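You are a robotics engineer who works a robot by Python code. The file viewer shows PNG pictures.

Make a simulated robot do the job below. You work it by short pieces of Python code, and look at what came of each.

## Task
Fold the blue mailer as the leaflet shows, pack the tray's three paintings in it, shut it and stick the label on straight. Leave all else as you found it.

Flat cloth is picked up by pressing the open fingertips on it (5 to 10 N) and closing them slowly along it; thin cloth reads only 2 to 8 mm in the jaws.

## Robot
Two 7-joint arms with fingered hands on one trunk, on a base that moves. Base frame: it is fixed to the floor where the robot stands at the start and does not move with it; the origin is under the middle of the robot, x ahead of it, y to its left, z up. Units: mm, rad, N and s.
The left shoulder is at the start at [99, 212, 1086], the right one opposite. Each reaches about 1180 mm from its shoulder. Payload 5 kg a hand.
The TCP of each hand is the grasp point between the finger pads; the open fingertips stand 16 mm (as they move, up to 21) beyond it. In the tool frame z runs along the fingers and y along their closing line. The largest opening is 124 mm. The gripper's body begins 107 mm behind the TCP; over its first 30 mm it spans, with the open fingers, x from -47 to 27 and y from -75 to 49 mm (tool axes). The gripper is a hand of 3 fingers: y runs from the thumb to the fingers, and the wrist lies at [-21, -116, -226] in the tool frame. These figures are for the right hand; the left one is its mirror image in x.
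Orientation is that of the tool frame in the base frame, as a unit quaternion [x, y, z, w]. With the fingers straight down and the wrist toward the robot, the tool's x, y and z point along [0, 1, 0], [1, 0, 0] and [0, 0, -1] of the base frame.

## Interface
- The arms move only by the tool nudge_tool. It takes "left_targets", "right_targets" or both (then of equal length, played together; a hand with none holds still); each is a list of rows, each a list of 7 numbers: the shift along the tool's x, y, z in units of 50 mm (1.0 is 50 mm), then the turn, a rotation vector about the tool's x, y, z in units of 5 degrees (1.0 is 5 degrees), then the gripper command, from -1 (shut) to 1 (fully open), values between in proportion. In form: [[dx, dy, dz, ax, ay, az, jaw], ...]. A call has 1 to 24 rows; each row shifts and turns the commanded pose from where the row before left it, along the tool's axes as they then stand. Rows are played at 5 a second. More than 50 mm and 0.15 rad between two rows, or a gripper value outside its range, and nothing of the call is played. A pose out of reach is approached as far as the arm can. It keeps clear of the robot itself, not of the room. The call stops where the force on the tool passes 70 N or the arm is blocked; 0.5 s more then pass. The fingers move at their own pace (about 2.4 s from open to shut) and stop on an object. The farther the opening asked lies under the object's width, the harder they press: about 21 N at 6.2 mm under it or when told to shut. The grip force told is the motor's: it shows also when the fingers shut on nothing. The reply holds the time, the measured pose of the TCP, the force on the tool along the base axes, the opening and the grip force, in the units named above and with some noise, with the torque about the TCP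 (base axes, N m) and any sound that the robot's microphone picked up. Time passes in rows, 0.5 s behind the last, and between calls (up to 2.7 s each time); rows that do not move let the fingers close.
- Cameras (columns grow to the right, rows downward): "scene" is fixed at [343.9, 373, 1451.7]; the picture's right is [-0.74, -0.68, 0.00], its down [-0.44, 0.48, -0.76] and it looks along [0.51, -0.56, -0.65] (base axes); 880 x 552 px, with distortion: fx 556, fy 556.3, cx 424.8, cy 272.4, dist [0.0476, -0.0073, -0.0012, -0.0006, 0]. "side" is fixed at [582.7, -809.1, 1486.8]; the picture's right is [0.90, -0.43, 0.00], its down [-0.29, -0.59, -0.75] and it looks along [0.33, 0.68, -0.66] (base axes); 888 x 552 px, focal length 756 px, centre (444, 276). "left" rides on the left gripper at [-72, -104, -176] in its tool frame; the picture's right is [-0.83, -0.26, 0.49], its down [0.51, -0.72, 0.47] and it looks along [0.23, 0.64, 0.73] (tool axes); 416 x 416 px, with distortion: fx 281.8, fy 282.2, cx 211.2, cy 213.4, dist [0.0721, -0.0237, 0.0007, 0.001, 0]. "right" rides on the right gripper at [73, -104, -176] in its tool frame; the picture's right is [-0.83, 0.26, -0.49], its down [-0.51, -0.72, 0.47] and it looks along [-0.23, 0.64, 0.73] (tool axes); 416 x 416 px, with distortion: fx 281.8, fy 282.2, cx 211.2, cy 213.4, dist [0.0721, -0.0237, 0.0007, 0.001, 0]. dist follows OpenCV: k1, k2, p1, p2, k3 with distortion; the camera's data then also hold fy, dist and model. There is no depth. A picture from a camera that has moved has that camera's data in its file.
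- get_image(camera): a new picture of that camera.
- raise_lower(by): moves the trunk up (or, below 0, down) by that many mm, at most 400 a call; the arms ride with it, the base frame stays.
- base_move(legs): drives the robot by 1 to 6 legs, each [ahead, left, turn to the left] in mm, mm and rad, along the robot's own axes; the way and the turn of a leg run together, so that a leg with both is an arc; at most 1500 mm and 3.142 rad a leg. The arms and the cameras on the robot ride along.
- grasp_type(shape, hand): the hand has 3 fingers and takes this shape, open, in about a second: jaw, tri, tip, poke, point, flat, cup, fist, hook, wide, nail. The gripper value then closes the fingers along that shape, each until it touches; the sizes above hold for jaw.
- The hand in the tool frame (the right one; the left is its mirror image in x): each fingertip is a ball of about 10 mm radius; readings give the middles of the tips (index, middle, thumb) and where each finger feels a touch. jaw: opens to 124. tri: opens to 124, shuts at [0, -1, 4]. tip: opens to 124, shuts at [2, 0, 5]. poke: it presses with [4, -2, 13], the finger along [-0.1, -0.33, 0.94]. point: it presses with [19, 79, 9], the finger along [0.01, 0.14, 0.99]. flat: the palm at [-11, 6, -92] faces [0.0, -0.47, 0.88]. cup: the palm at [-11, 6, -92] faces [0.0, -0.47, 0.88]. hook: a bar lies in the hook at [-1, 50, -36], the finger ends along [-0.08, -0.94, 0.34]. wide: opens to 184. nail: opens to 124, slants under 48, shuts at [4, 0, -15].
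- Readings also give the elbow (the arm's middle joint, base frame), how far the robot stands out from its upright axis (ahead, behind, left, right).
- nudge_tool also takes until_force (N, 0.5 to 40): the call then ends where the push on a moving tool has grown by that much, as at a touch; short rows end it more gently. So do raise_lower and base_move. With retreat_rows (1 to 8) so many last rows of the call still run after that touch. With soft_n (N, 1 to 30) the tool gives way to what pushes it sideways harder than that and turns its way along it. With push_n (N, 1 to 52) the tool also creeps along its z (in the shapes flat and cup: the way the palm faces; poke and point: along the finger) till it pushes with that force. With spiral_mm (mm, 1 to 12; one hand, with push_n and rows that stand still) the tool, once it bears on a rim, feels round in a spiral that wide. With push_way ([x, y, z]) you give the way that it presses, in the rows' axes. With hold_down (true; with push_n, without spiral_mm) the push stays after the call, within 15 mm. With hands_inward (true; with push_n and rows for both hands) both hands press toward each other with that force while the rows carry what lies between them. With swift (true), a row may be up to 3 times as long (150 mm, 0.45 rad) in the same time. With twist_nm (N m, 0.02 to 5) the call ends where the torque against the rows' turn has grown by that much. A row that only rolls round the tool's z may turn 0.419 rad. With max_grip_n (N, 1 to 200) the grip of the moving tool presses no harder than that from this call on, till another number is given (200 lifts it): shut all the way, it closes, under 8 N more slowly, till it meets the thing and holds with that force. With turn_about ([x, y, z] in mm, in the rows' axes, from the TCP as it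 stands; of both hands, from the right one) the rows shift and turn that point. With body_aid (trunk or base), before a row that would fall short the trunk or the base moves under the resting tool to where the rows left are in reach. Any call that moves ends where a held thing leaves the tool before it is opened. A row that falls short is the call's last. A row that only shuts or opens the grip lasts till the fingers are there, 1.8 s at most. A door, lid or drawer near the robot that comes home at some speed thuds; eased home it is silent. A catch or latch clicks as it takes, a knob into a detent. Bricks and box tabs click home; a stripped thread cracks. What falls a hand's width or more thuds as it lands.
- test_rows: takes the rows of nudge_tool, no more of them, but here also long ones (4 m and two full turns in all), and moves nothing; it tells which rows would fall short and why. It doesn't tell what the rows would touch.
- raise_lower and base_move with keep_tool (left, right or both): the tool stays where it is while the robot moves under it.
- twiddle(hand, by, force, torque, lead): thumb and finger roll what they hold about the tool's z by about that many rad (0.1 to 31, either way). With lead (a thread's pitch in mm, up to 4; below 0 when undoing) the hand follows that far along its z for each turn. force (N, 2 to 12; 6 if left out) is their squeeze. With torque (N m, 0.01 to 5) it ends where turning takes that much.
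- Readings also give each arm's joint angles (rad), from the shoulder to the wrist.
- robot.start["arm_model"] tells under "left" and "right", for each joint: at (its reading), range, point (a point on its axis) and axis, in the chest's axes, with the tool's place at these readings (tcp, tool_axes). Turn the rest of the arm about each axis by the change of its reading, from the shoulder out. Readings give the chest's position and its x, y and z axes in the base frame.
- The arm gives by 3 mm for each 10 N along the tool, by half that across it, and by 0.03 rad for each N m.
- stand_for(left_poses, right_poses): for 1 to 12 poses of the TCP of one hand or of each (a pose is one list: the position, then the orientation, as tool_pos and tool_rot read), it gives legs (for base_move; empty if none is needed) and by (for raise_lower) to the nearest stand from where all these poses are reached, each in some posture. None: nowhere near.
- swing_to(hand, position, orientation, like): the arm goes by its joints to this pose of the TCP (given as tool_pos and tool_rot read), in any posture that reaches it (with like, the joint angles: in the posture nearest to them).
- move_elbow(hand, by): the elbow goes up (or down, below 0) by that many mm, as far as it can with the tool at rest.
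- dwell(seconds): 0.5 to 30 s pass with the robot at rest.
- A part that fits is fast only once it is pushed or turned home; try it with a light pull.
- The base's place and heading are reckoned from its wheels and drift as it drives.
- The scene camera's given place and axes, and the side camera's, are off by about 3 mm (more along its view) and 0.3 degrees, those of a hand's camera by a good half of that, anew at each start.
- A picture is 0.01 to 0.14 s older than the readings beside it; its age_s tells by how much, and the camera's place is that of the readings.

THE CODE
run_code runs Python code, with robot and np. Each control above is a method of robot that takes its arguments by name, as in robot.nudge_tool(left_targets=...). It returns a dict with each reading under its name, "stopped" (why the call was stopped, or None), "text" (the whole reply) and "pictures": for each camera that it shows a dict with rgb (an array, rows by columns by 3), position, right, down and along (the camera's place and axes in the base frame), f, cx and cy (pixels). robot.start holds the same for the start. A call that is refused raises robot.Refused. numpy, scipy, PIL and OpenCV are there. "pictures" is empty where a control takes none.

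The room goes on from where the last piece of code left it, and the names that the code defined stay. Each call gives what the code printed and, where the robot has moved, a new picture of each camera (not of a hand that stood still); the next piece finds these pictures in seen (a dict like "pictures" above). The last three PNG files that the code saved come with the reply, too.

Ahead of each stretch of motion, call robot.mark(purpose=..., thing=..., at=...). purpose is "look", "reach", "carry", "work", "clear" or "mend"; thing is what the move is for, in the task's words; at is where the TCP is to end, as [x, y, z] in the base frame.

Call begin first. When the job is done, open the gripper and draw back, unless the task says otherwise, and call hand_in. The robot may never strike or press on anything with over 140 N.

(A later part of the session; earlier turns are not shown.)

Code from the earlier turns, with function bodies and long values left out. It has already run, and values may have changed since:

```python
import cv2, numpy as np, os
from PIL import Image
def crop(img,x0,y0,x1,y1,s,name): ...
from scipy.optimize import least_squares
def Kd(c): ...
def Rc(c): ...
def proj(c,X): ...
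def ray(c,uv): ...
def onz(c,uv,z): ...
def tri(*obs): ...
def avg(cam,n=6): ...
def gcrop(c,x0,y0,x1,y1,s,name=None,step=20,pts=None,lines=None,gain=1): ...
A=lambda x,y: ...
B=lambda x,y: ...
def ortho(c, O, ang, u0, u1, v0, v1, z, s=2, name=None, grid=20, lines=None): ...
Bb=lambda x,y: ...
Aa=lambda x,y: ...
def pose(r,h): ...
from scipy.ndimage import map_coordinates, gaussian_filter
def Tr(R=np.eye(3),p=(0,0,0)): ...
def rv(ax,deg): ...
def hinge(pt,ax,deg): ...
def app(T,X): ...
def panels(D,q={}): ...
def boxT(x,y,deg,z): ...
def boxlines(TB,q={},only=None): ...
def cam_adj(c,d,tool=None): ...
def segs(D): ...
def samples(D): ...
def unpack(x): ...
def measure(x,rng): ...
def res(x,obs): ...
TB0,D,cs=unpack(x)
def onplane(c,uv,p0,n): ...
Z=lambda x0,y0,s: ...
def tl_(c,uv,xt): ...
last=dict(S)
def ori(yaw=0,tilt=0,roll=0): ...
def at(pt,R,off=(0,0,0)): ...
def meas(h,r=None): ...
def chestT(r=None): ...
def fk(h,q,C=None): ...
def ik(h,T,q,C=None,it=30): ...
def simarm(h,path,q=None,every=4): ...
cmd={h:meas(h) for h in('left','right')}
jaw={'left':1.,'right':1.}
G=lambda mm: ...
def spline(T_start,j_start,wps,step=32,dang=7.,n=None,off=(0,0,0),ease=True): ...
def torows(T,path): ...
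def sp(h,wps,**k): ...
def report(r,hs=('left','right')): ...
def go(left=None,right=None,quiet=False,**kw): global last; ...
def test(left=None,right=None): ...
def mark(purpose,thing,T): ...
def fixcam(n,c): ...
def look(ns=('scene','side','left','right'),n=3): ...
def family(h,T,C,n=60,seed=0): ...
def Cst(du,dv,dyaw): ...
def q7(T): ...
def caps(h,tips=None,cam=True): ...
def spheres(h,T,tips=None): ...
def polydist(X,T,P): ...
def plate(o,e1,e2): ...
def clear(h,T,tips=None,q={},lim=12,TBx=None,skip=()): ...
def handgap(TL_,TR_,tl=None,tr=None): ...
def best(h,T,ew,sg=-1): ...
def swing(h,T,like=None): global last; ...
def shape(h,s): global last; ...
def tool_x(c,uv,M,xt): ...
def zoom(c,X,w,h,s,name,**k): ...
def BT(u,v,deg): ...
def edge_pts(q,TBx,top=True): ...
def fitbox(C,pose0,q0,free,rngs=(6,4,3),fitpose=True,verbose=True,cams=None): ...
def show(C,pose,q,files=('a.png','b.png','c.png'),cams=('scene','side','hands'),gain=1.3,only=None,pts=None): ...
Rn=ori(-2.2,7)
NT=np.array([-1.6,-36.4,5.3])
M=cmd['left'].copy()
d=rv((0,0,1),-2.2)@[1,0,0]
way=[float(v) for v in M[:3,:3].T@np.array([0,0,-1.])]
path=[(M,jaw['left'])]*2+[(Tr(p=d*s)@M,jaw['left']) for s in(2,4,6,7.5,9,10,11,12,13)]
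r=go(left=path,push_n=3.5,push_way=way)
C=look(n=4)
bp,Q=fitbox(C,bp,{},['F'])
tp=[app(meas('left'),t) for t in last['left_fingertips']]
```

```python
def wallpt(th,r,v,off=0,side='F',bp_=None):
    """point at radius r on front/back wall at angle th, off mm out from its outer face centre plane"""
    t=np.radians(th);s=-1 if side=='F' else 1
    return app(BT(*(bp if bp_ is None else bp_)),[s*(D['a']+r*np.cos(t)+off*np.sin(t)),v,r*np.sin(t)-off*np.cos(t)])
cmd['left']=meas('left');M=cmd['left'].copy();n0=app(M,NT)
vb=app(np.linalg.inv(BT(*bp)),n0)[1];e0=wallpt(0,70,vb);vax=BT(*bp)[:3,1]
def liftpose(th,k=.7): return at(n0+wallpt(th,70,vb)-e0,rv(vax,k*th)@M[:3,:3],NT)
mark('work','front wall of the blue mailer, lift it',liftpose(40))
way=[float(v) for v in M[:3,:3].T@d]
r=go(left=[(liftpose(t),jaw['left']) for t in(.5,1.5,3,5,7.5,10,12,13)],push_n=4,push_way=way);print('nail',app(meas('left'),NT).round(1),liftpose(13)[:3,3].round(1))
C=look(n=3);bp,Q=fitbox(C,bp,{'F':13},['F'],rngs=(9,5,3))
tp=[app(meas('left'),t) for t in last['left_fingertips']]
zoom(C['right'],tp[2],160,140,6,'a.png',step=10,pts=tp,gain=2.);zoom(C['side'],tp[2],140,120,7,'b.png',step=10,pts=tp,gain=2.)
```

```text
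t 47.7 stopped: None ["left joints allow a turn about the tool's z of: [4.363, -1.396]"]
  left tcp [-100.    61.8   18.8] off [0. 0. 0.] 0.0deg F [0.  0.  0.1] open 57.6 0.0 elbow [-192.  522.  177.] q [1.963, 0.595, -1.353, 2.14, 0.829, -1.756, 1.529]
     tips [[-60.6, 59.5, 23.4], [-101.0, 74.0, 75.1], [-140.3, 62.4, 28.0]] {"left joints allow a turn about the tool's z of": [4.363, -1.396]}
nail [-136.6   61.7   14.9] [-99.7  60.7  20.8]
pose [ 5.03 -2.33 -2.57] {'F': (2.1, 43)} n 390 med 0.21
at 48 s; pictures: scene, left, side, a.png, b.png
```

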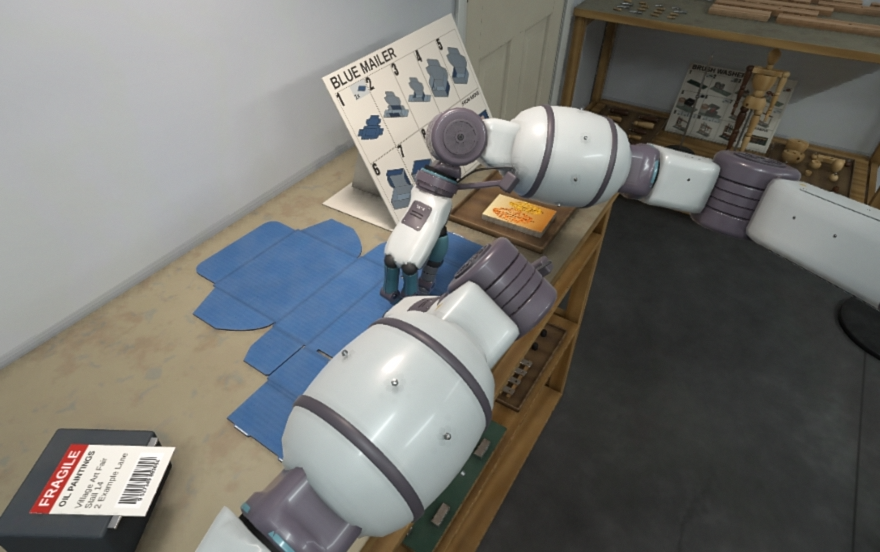

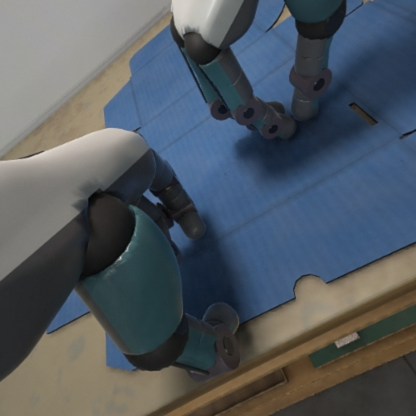

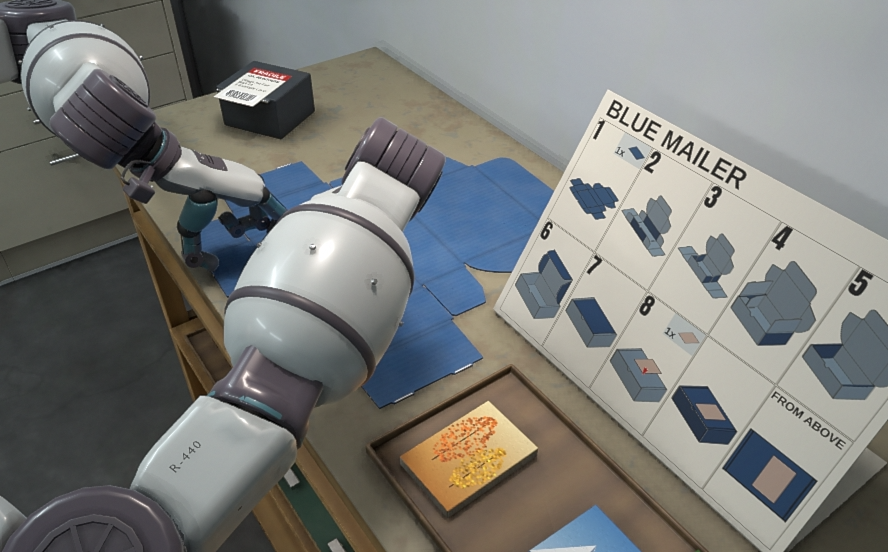

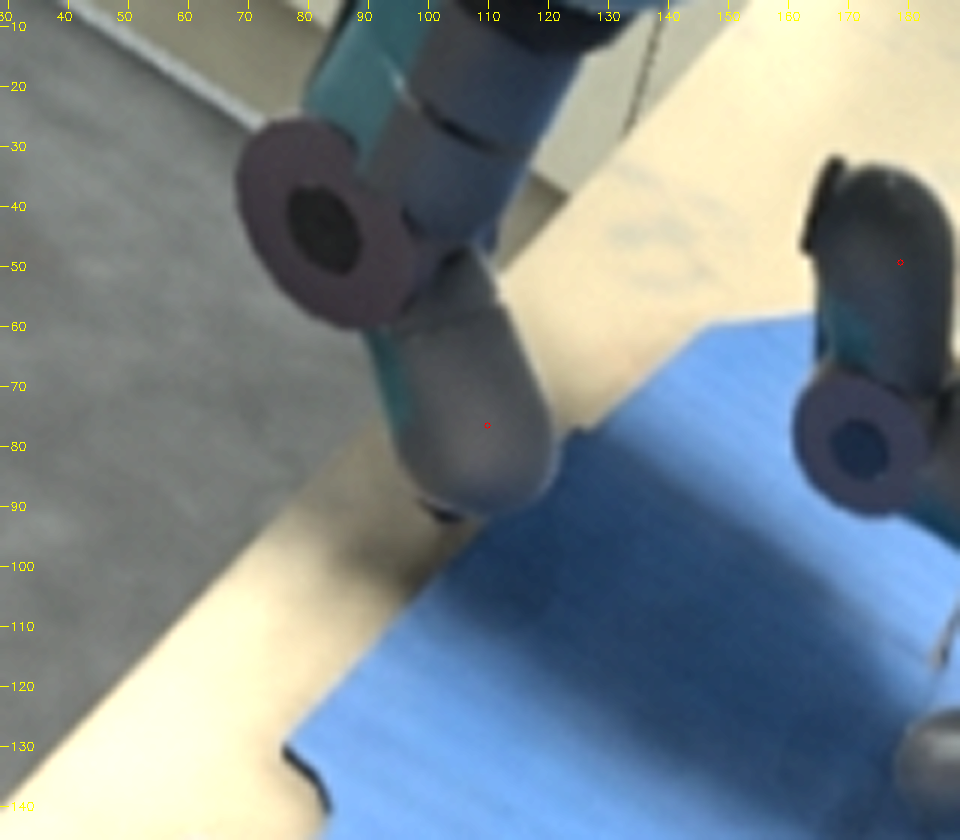

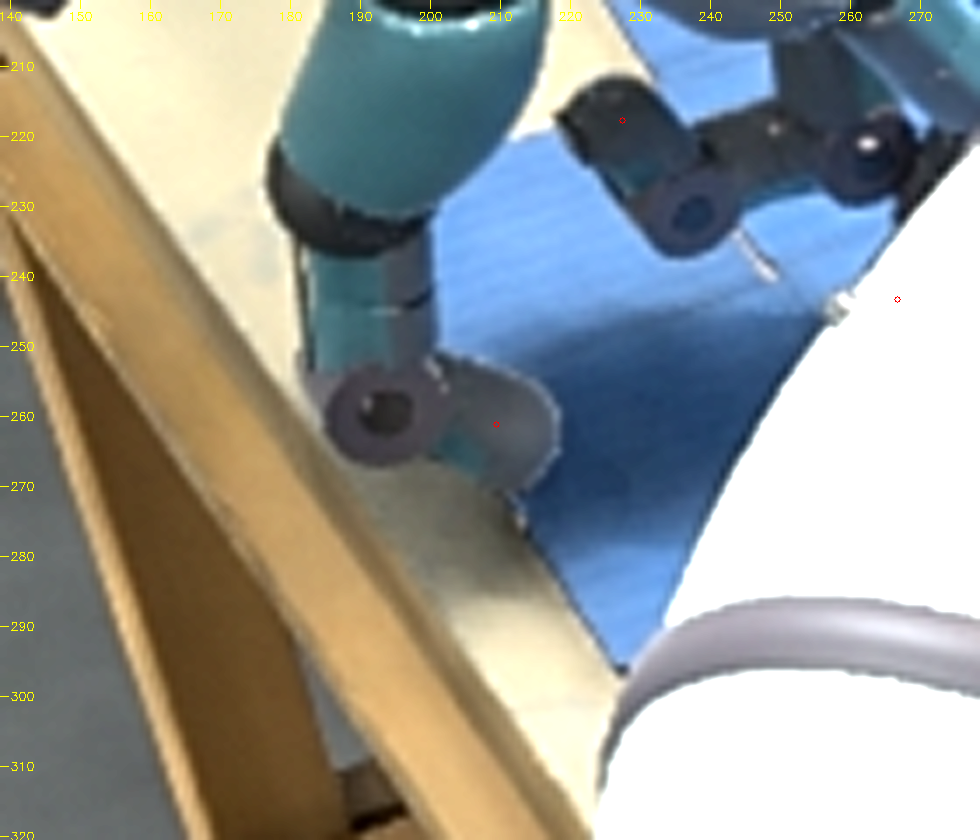

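```python
TBALL=np.array(last['left_fingertips'][2]);tipsL=last['left_fingertips'];tipsR=last['right_fingertips']
for yaw,tilt in((0,35),(-25,35),(-40,35),(-55,35)):
    Rw=ori(yaw,tilt);print(yaw)
    pl=sp('left',[(at((-172,80,24),ori(yaw*.6,22),TBALL),None),(at((-181,88,0),ori(yaw*.9,32),TBALL),None),(at((-181,90,-22),Rw,TBALL),None)],off=TBALL)
    simarm('left',pl,every=50);print(robot.test_rows(left_targets=torows(cmd['left'],pl))['text'][:300])
    bp2=bp+[-57,0,0]
    T=at(wallpt(120,52,90,13,bp_=bp2),ori(yaw,20),TBALL)
    print(clear('left',pl[-1][0],tipsL,TBx=BT(*bp2)),clear('left',T,tipsL,{'F':120},TBx=BT(*bp2)),handgap(T,Tr(p=(-57,0,0))@meas('right'),tipsL,tipsR),clear('right',Tr(p=(-57,0,0))@meas('right'),tipsR,{'F':120},TBx=BT(*bp2),lim=25))
```

```text
0
left 0 [ 1.97  0.6  -1.37  2.17  0.78 -1.77  1.55] err 0.000 elbow [-195.  526.  177.] wrist [-222.   89.  245.]
left 7 [ 2.12  0.54 -1.94  2.42  0.1  -1.99  1.97] err 0.000 elbow [-179.  499.  219.] wrist [-367.  112.  113.]
every row is in reach
left fingertips at the last pose, as now bent (base frame): [[654.0, 36.0, 842.0], [589.0, 39.0, 859.0], [589.0, 25.0, 798.0]]
{'floor': ('i3', 10.0), 'F': ('t2', 5.7)} {'F': ('t3', 0.0), 'eFL': ('t3', 7.1)} ('palm', 'm1', 78) {'floor': ('m3', 2.7), 'F': ('i1', 10.2), 'eFR': ('t1', 15.6), 'table': ('m3', 4.7)}
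-25
left 0 [ 1.96  0.61 -1.36  2.18  0.78 -1.74  1.53] err 0.000 elbow [-196.  530.  176.] wrist [-222.   93.  245.]
left 7 [ 1.83  0.82 -1.65  2.47 -0.12 -1.4   1.53] err 0.000 elbow [-257.  624.  137.] wrist [-341.  189.  113.]
every row is in reach
left fingertips at the last pose, as now bent (base frame): [[653.0, 8.0, 842.0], [594.0, 38.0, 859.0], [589.0, 25.0, 798.0]]
{'floor': ('i3', 10.0), 'F': ('t2', 3.8), 'eFL': ('t2', 7.0)} {'F': ('t3', 0.0), 'eFL': ('t3', 7.1)} ('i1', 'm1', 46) {'floor': ('m3', 2.7), 'F': ('i1', 10.2), 'eFR': ('t1', 15.6), 'table': ('m3', 4.7)}
-40
left 0 [ 1.96  0.61 -1.36  2.17  0.79 -1.73  1.51] err 0.000 elbow [-197.  530.  176.] wrist [-218.   94.  246.]
left 9 [ 1.76  0.94 -1.55  2.45 -0.06 -1.01  1.38] err 0.000 elbow [-294.  669.  135.] wrist [-309.  227.  113.]
every row is in reach
left fingertips at the last pose, as now bent (base frame): [[646.0, -8.0, 842.0], [598.0, 36.0, 859.0], [589.0, 25.0, 799.0]]
{'floor': ('i3', 10.3), 'F': ('t2', 0.0), 'eFL': ('t2', 2.3)} {'F': ('t3', -0.0), 'eFL': ('t3', 7.1)} ('i2', 'm1', 27) {'floor': ('m3', 2.7), 'F': ('i1', 10.2), 'eFR': ('t1', 15.6), 'table': ('m3', 4.7)}
-55
left 0 [ 1.96  0.61 -1.36  2.17  0.8  -1.72  1.5 ] err 0.000 elbow [-197.  531.  175.] wrist [-216.   94.  246.]
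left 10 [ 1.73  1.01 -1.47  2.38  0.11 -0.63  1.17] err 0.000 elbow [-318.  695.  140.] wrist [-270.  256.  113.]
every row is in reach
left fingertips at the last pose, as now bent (base frame): [[636.0, -22.0, 842.0], [600.0, 33.0, 859.0], [589.0, 24.0, 798.0]]
{'F': ('t2', -1.9), 'eFL': ('t2', -2.8)} {'F': ('t3', 0.0), 'eFL': ('t3', 7.1)} ('i2', 'm1', 17) {'floor': ('m3', 2.7), 'F': ('i1', 10.2), 'eFR': ('t1', 15.6), 'table': ('m3', 4.7)}
at 48 s; pictures: scene, side
```

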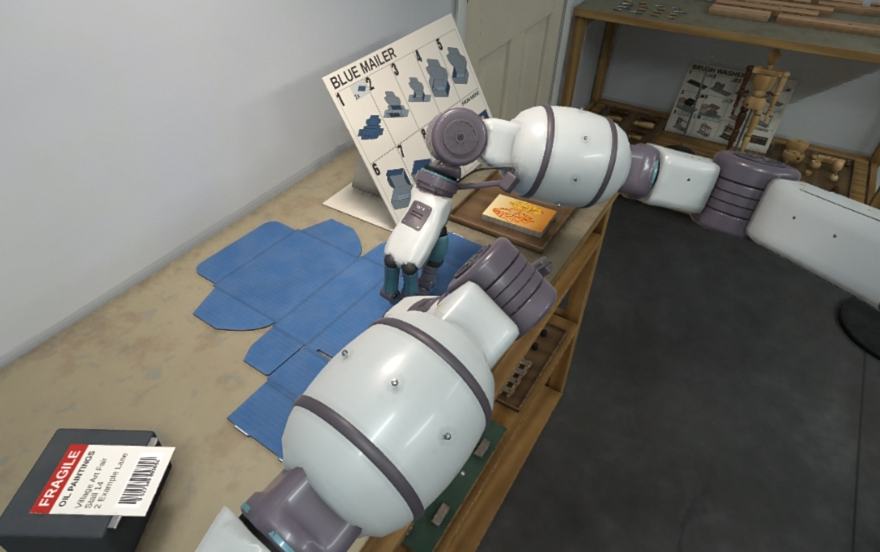

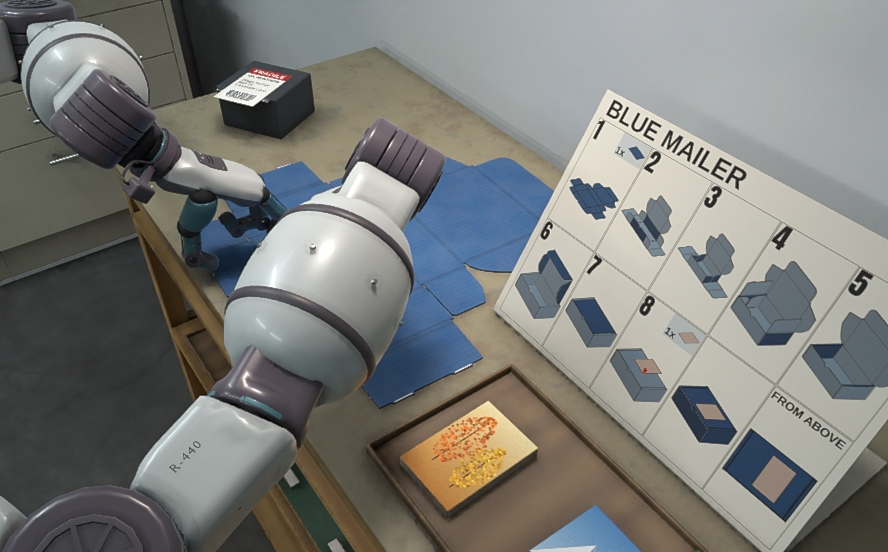

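```python
yaw=-20
pl=sp('left',[(at((-172,76,24),ori(yaw*.6,22),TBALL),None),(at((-181,84,0),ori(yaw*.9,32),TBALL),None),(at((-181,85,-22),ori(yaw,35),TBALL),None)],off=TBALL)
mark('reach','front wall of the blue mailer, from below the table edge',pl[-1][0])
go(left=pl)
cmd['right']=meas('right');TH=Tr(p=(-55,0,0))@cmd['right']
mark('carry','blue mailer, slide its front wall over the table edge',TH)
go(right=[(cmd['right'],jaw['right'])]*2+sp('right',[(TH,None)],step=9),push_n=10,hold_down=True)
C=look(n=3);bp,Q=fitbox(C,bp+[-55,0,0],{'F':0},['F'],rngs=(10,6,3));show(C,bp,Q)
```

```text
t 50.0 stopped: None ["left joints allow a turn about the tool's z of: [1.745, -0.524]"]
  left tcp [-145.1   72.2   -5.1] off [ 0.1 -0.9 -0.1] 0.2deg F [ 0.5 -0.8  0.2] open 57.6 0.0 elbow [-236.  595.  135.] q [1.866, 0.757, -1.693, 2.466, -0.113, -1.552, 1.588]
     tips [[-118.4, 61.8, 22.5], [-174.2, 95.6, 38.8], [-180.5, 82.5, -21.3]] {"left joints allow a turn about the tool's z of": [1.745, -0.524]}
t 52.3 stopped: None ["right joints allow a turn about the tool's z of: [3.491, -2.443]"]
  right tcp [-61.6 -61.2  17.8] off [0. 0. 0.] 0.0deg F [3.5 0.1 9.2] open 4.6 5.0 elbow [-410. -421.  151.] q [1.85, 0.756, -1.119, 1.688, 1.796, -1.344, -0.81]
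     tips [[-68.9, -54.9, 15.1], [-45.8, -53.1, 14.1], [-60.6, -69.8, 15.7]] {'right_still pressing with': 10, 'right_touch': [[10.9, 6.4, 12.0], None, [3.4, -9.5, 12.1]], "right joints allow a turn about the tool's z of": [3.491, -2.443]}
pose [-44.85  -0.07  -2.68] {'F': (15.1, 20)} n 172 med 0.33
at 52 s; pictures: scene, right, left, side, a.png, b.png, c.png
```

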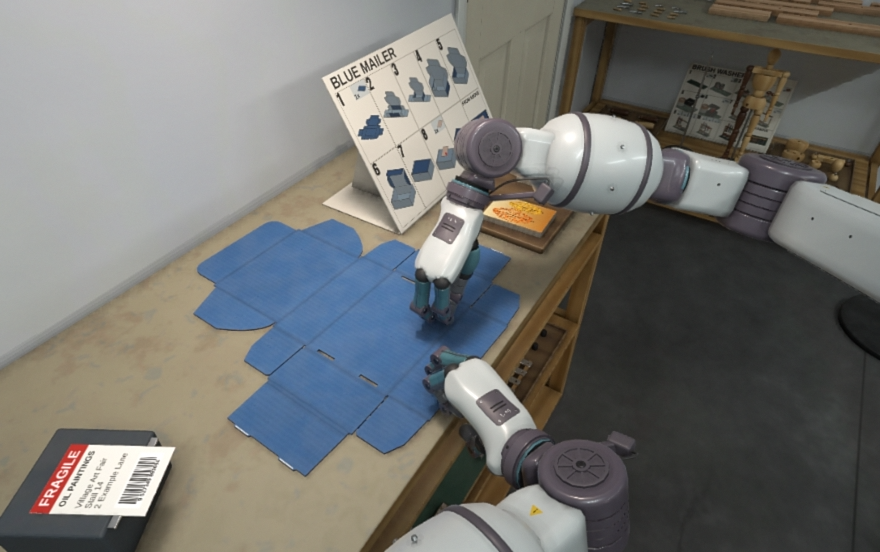

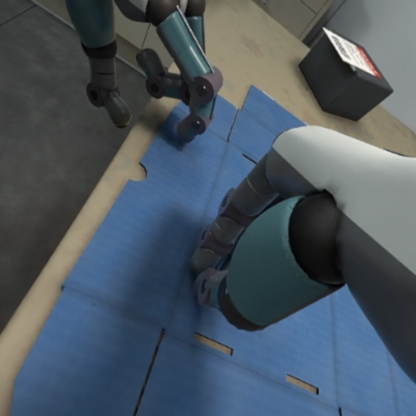

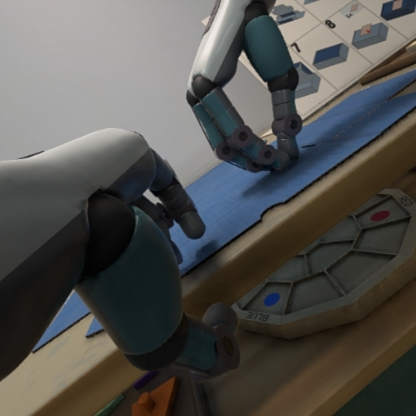

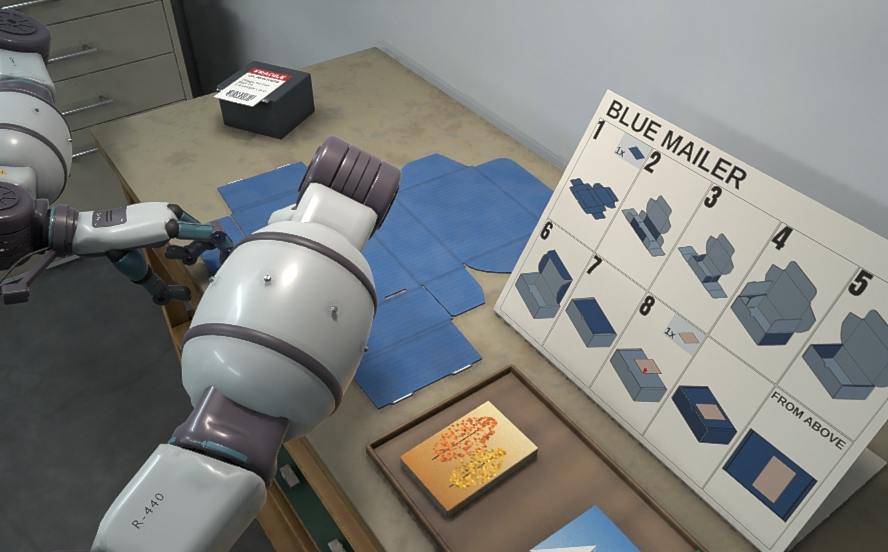

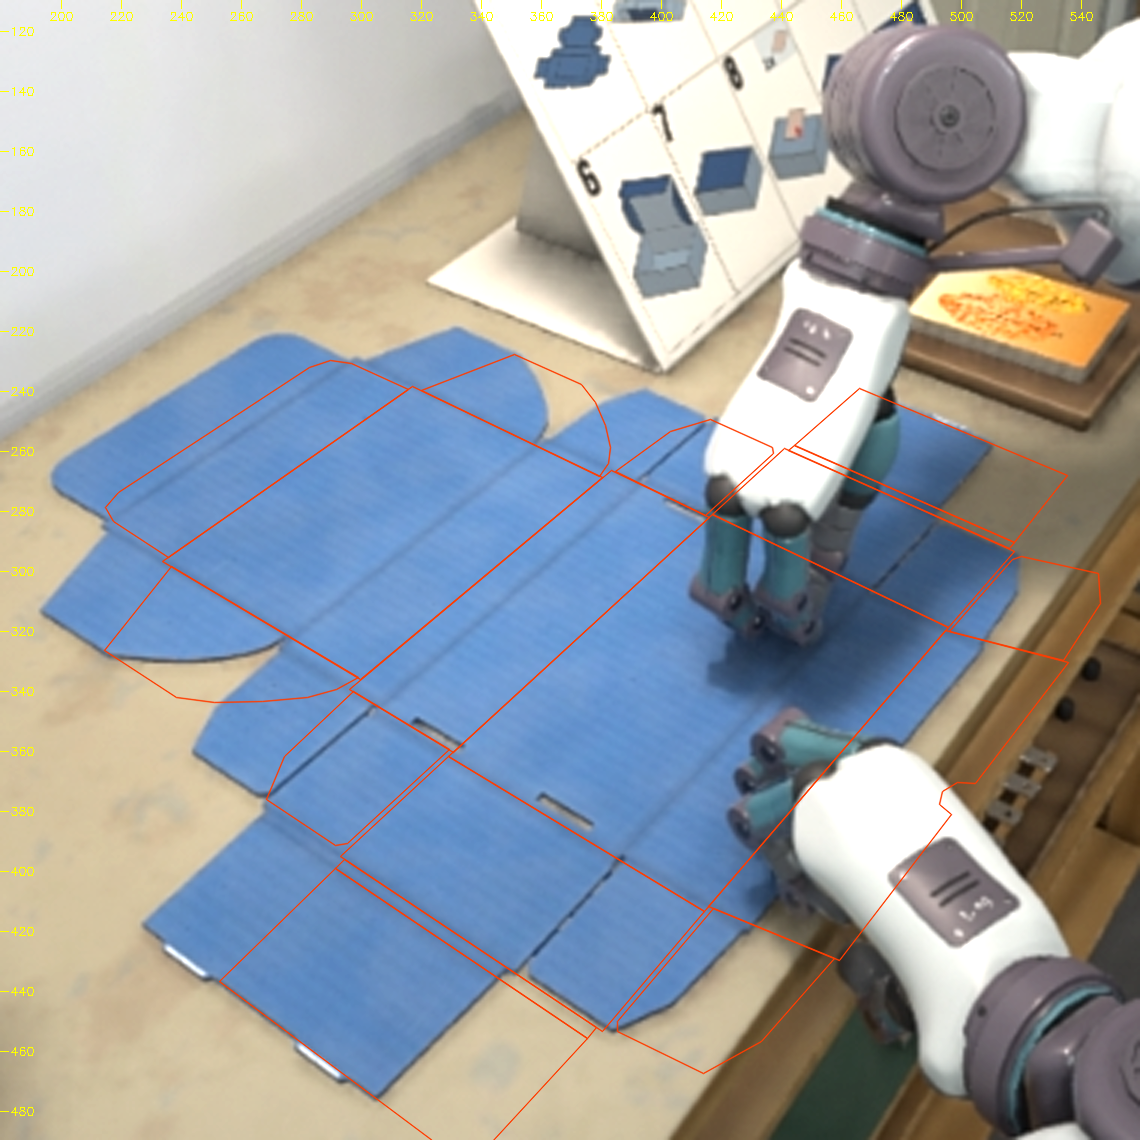

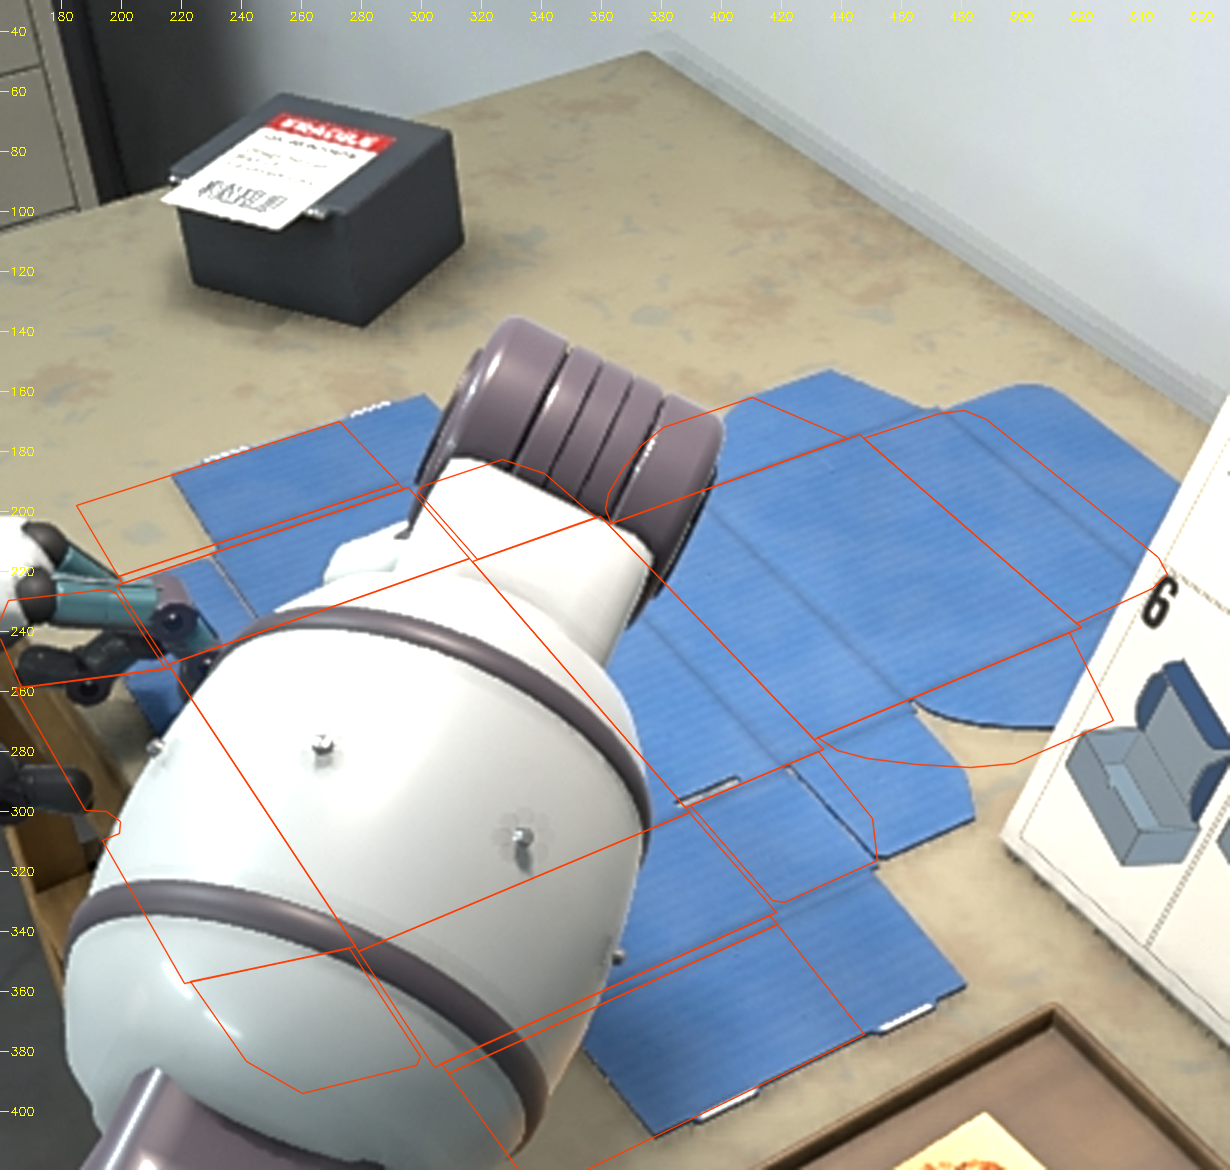

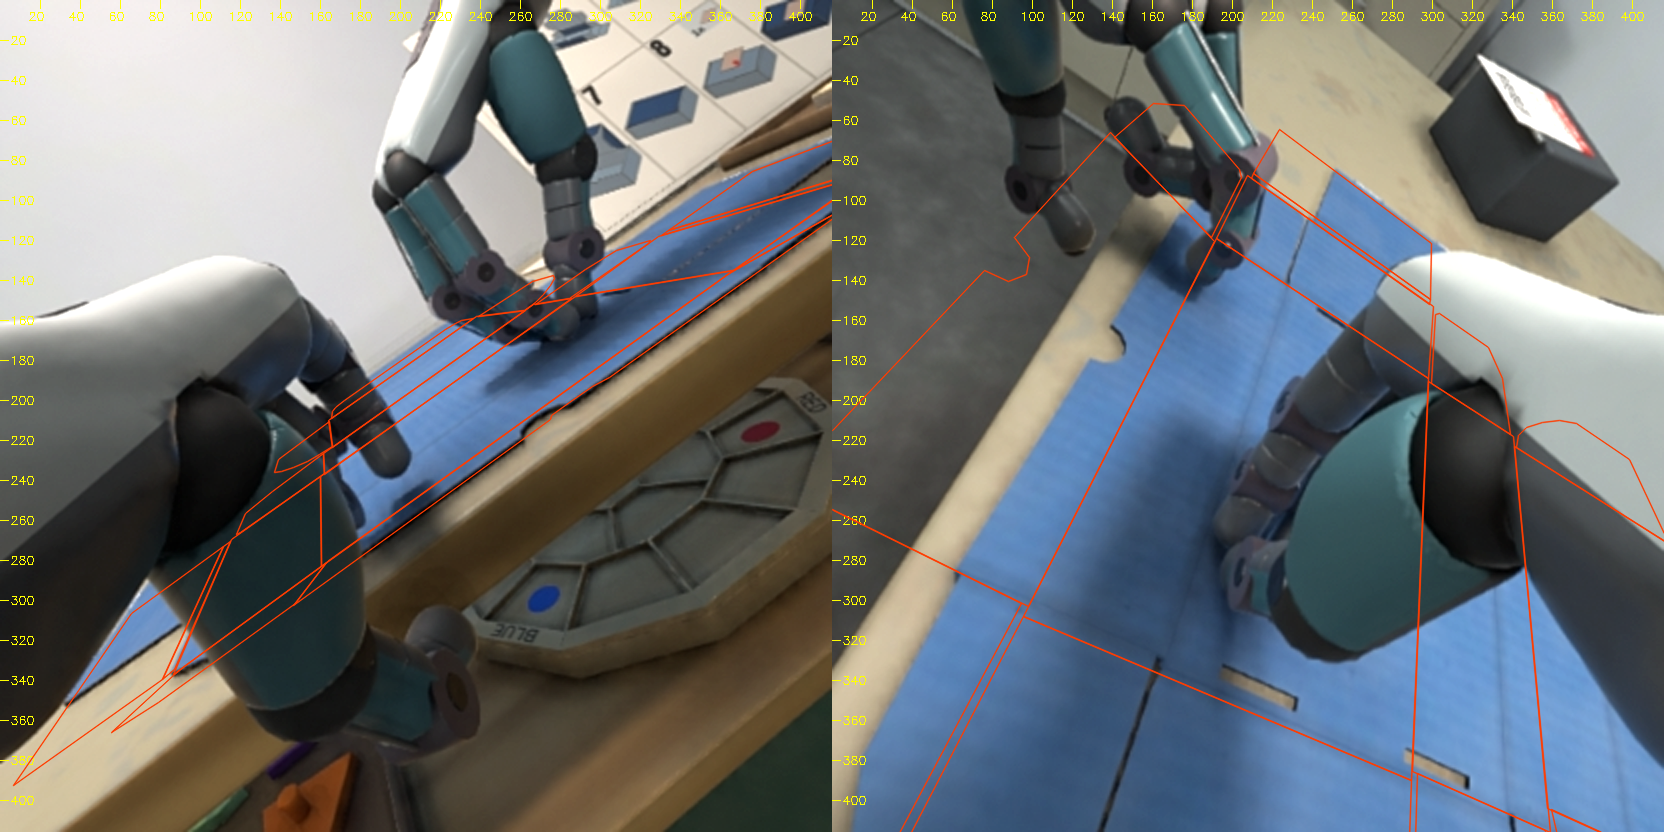

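```python
bp,Q=fitbox(C,(5,-2.3,-2.6),{'F':0},['F'])
IDX=np.array([9.3,71,4.]);JO=[[9.3,71,4],[-16,72,5],[0,-72,2]]
RH=ori(85,-5,-18)
cmd['right']=meas('right')
pr=sp('right',[(Tr(p=(4,-4,14))@cmd['right'],-.8),(at((-10,-22,34),ori(85,-3,-12),IDX),.5),(at((3,-30,19),RH,IDX),1)],n=13)
TH=at((3,-30,11.5),RH,IDX)
print(clear('right',TH,JO,TBx=BT(*bp),lim=15),clear('right',TH,JO,{'F':120},TBx=BT(*bp),lim=25));simarm('right',pr,every=50)
mark('mend','blue mailer floor, press it with a rubber fingertip',TH)
go(right=pr)
r=go(right=sp('right',[(at((3,-30,6),RH,IDX),1)],step=1.5,ease=False),until_force=4)
print(r['right_fingertips'])
```

```text
pose [ 4.2  -2.32 -2.74] {'F': (1.0, 63)} n 536 med 0.22
{'floor': ('i3', -1.0), 'oR': ('t3', 14.1), 'table': ('i3', 1.0)} {'floor': ('i3', -1.0), 'F': ('i1', 9.1), 'eFR': ('t2', 17.8), 'oR': ('t3', 14.1), 'sR': ('t3', 16.1), 'iR': ('t3', 18.7), 'table': ('i3', 1.0)}
right 0 [ 1.86  0.75 -1.11  1.68  1.8  -1.36 -0.81] err 0.000 elbow [-408. -421.  156.] wrist [ -49. -180.  253.]
right 12 [ 1.87  0.79 -1.12  1.7   1.59 -1.22 -0.92] err 0.000 elbow [-418. -431.  163.] wrist [ -58. -191.  261.]
t 55.4 stopped: None ["right joints allow a turn about the tool's z of: [2.443, -2.443]"]
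  right tcp [   2.3 -101.    25.6] off [-0.2 -0.3 -5.9] 0.2deg F [-0.2 -0.1  0. ] open 62.3 0.0 elbow [-419. -428.  159.] q [1.862, 0.787, -1.114, 1.703, 1.587, -1.213, -0.925]
     tips [[1.0, -58.8, 15.2], [24.1, -59.9, 22.0], [-1.0, -145.2, 25.1]] {'right_touch': [[12.5, 45.4, 17.1], None, None], "right joints allow a turn about the tool's z of": [2.443, -2.443]}
t 57.3 stopped: stopped in row 5 (right hand): the force on the tool changed by as much as was asked; the commanded pose now lies on the row's line, as far along as the tool got ["right joints allow a turn about the tool's z of: [2.443, -2.443]", "stopped in row 5 (right hand): the force on the tool changed by as much as was asked; the commanded pose now lies on the row's line, as far along as the tool got"]
  right tcp [  1.7 -99.9  23.4] off [0. 0. 0.] 0.0deg F [-0.   0.3  0.8] open 119.1 0.0 elbow [-420. -431.  158.] q [1.854, 0.789, -1.11, 1.705, 1.588, -1.206, -0.929]
     tips [[3.1, -29.7, 12.2], [26.1, -31.5, 18.9], [-5.9, -170.9, 26.8]] {'right_touch': [[11.1, 70.5, 11.6], None, None], "right joints allow a turn about the tool's z of": [2.443, -2.443]}
[[8.1, 70.6, 3.8], [-16.0, 70.9, 4.5], [0.1, -71.4, 1.8]]
at 57 s; pictures: scene, right, side
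```

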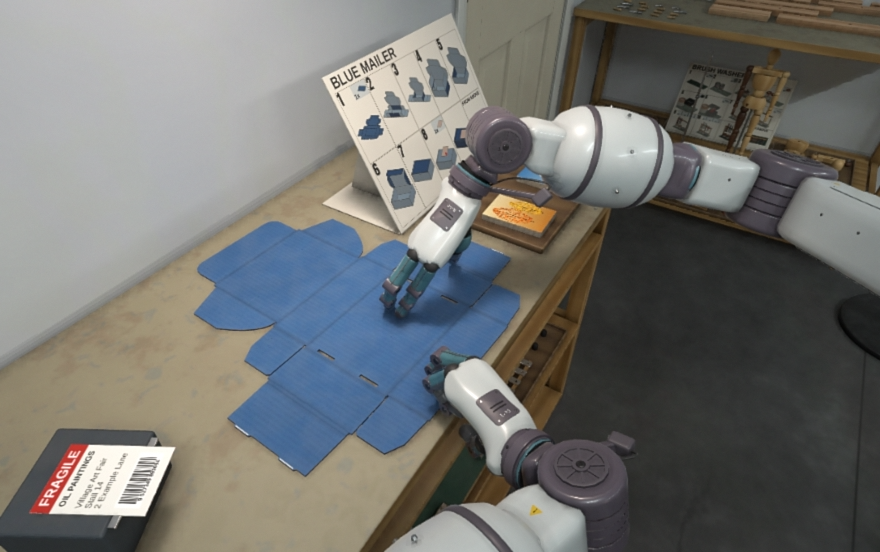

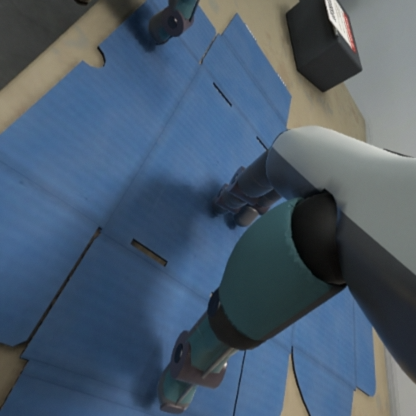

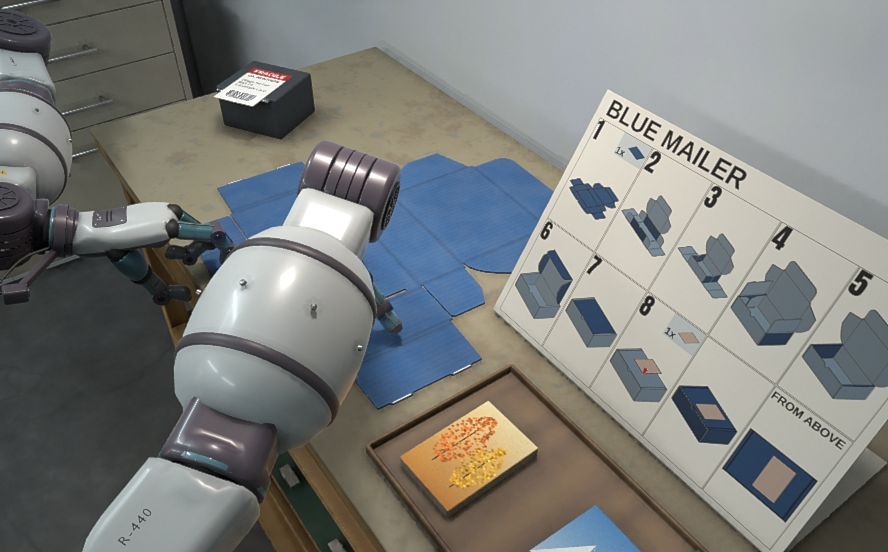

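```python
C=look(n=2);bp,Q=fitbox(C,bp,{'F':0},[])
def down(h): return [float(v) for v in cmd[h][:3,:3].T@np.array([0,0,-1.])]
cmd['right']=meas('right');TH=Tr(p=(-57,0,0))@cmd['right']
mark('carry','blue mailer, slide its front wall over the table edge',TH)
go(right=[(cmd['right'],jaw['right'])]*3+sp('right',[(TH,None)],step=9),push_n=7,hold_down=True,push_way=down('right'))
C=look(n=3);bp,Q=fitbox(C,bp+[-54,0,0],{'F':0},['F'],rngs=(10,6,3));show(C,bp,Q,cams=('scene','hands'))
```

```text
pose [ 3.95 -2.48 -2.79] {} n 574 med 0.22
t 60.0 stopped: None ["right joints allow a turn about the tool's z of: [2.269, -2.618]"]
  right tcp [-54.6 -99.7  22.2] off [0. 0. 0.] 0.0deg F [ 3.6 -0.2  8. ] open 117.8 0.0 elbow [-458. -458.  152.] q [1.803, 0.883, -1.084, 1.871, 1.573, -1.178, -0.848]
     tips [[-51.9, -27.0, 12.6], [-29.6, -31.4, 18.7], [-62.7, -170.6, 24.7]] {'right_still pressing with': 7, 'right_touch': [[13.1, 80.6, 10.1], None, None], "right joints allow a turn about the tool's z of": [2.269, -2.618]}
pose [-59.45   1.94  -4.04] {'F': (18.9, 18)} n 130 med 0.35
at 61 s; pictures: scene, right, side, a.png, b.png
```

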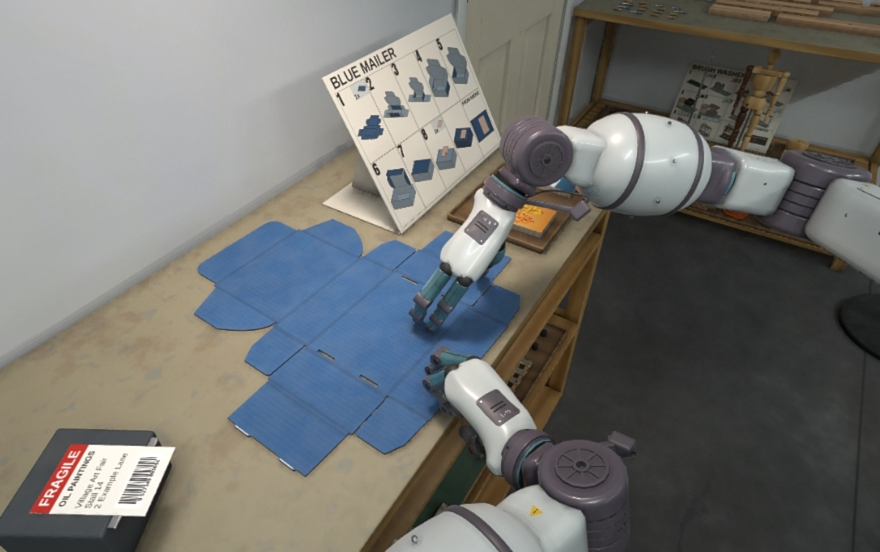

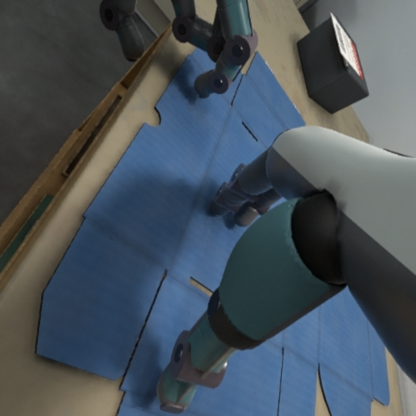

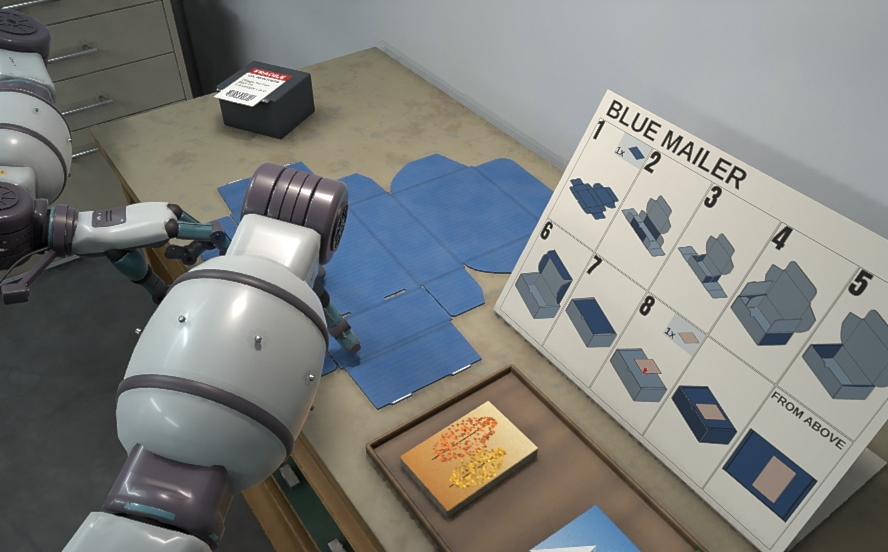

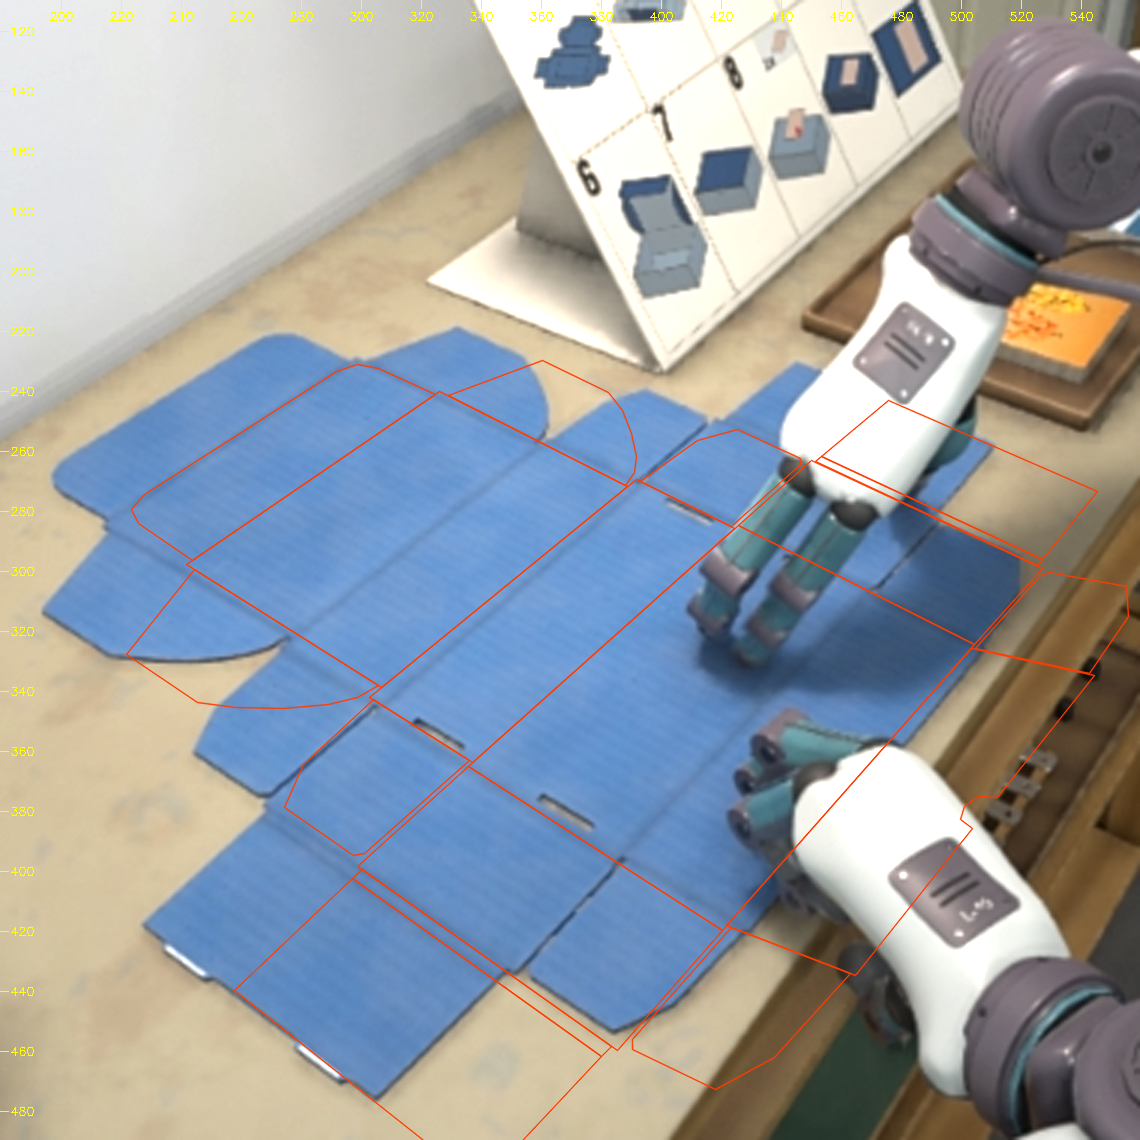

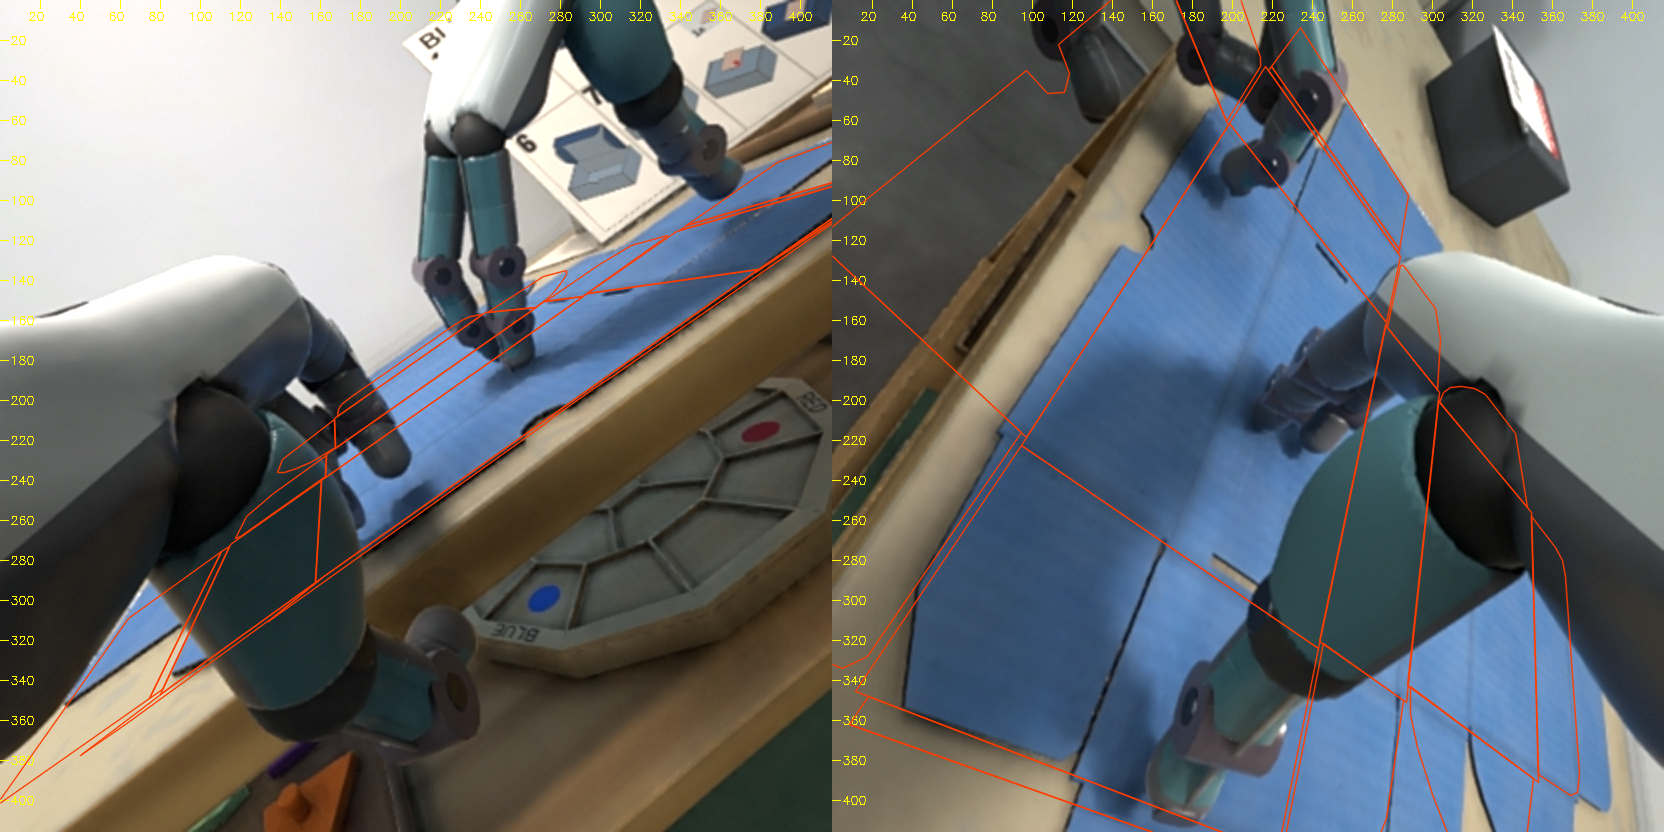

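```python
bp,Q=fitbox(C,(4,-2.4,-2.8),{'F':0},[])
mark('mend','blue mailer floor, press it with the finger pads',at((3,-25,12),ori(87,0,-6),(9,103,-19)))
r=shape('right','wide');print(r['right_fingertips']);cmd['right']=meas('right')
```

```text
pose [ 3.79 -2.34 -2.82] {} n 547 med 0.21
t 62.1 stopped: None []
  right tcp [ -55.4 -101.5   18.5] off [-0.8 -1.8 -3.7] 1.4deg F [ 0.7 -0.5  0.4] open 182.2 0.0 elbow [-458. -453.  158.] q [1.81, 0.878, -1.093, 1.869, 1.567, -1.196, -0.852]
     tips [[-57.0, -0.9, 24.7], [-34.0, -2.8, 30.8], [-72.9, -201.3, 44.5]] {}
[[8.0, 98.9, -17.6], [-15.8, 99.1, -16.4], [0.3, -103.0, -18.6]]
at 62 s; pictures: scene, right, side
```

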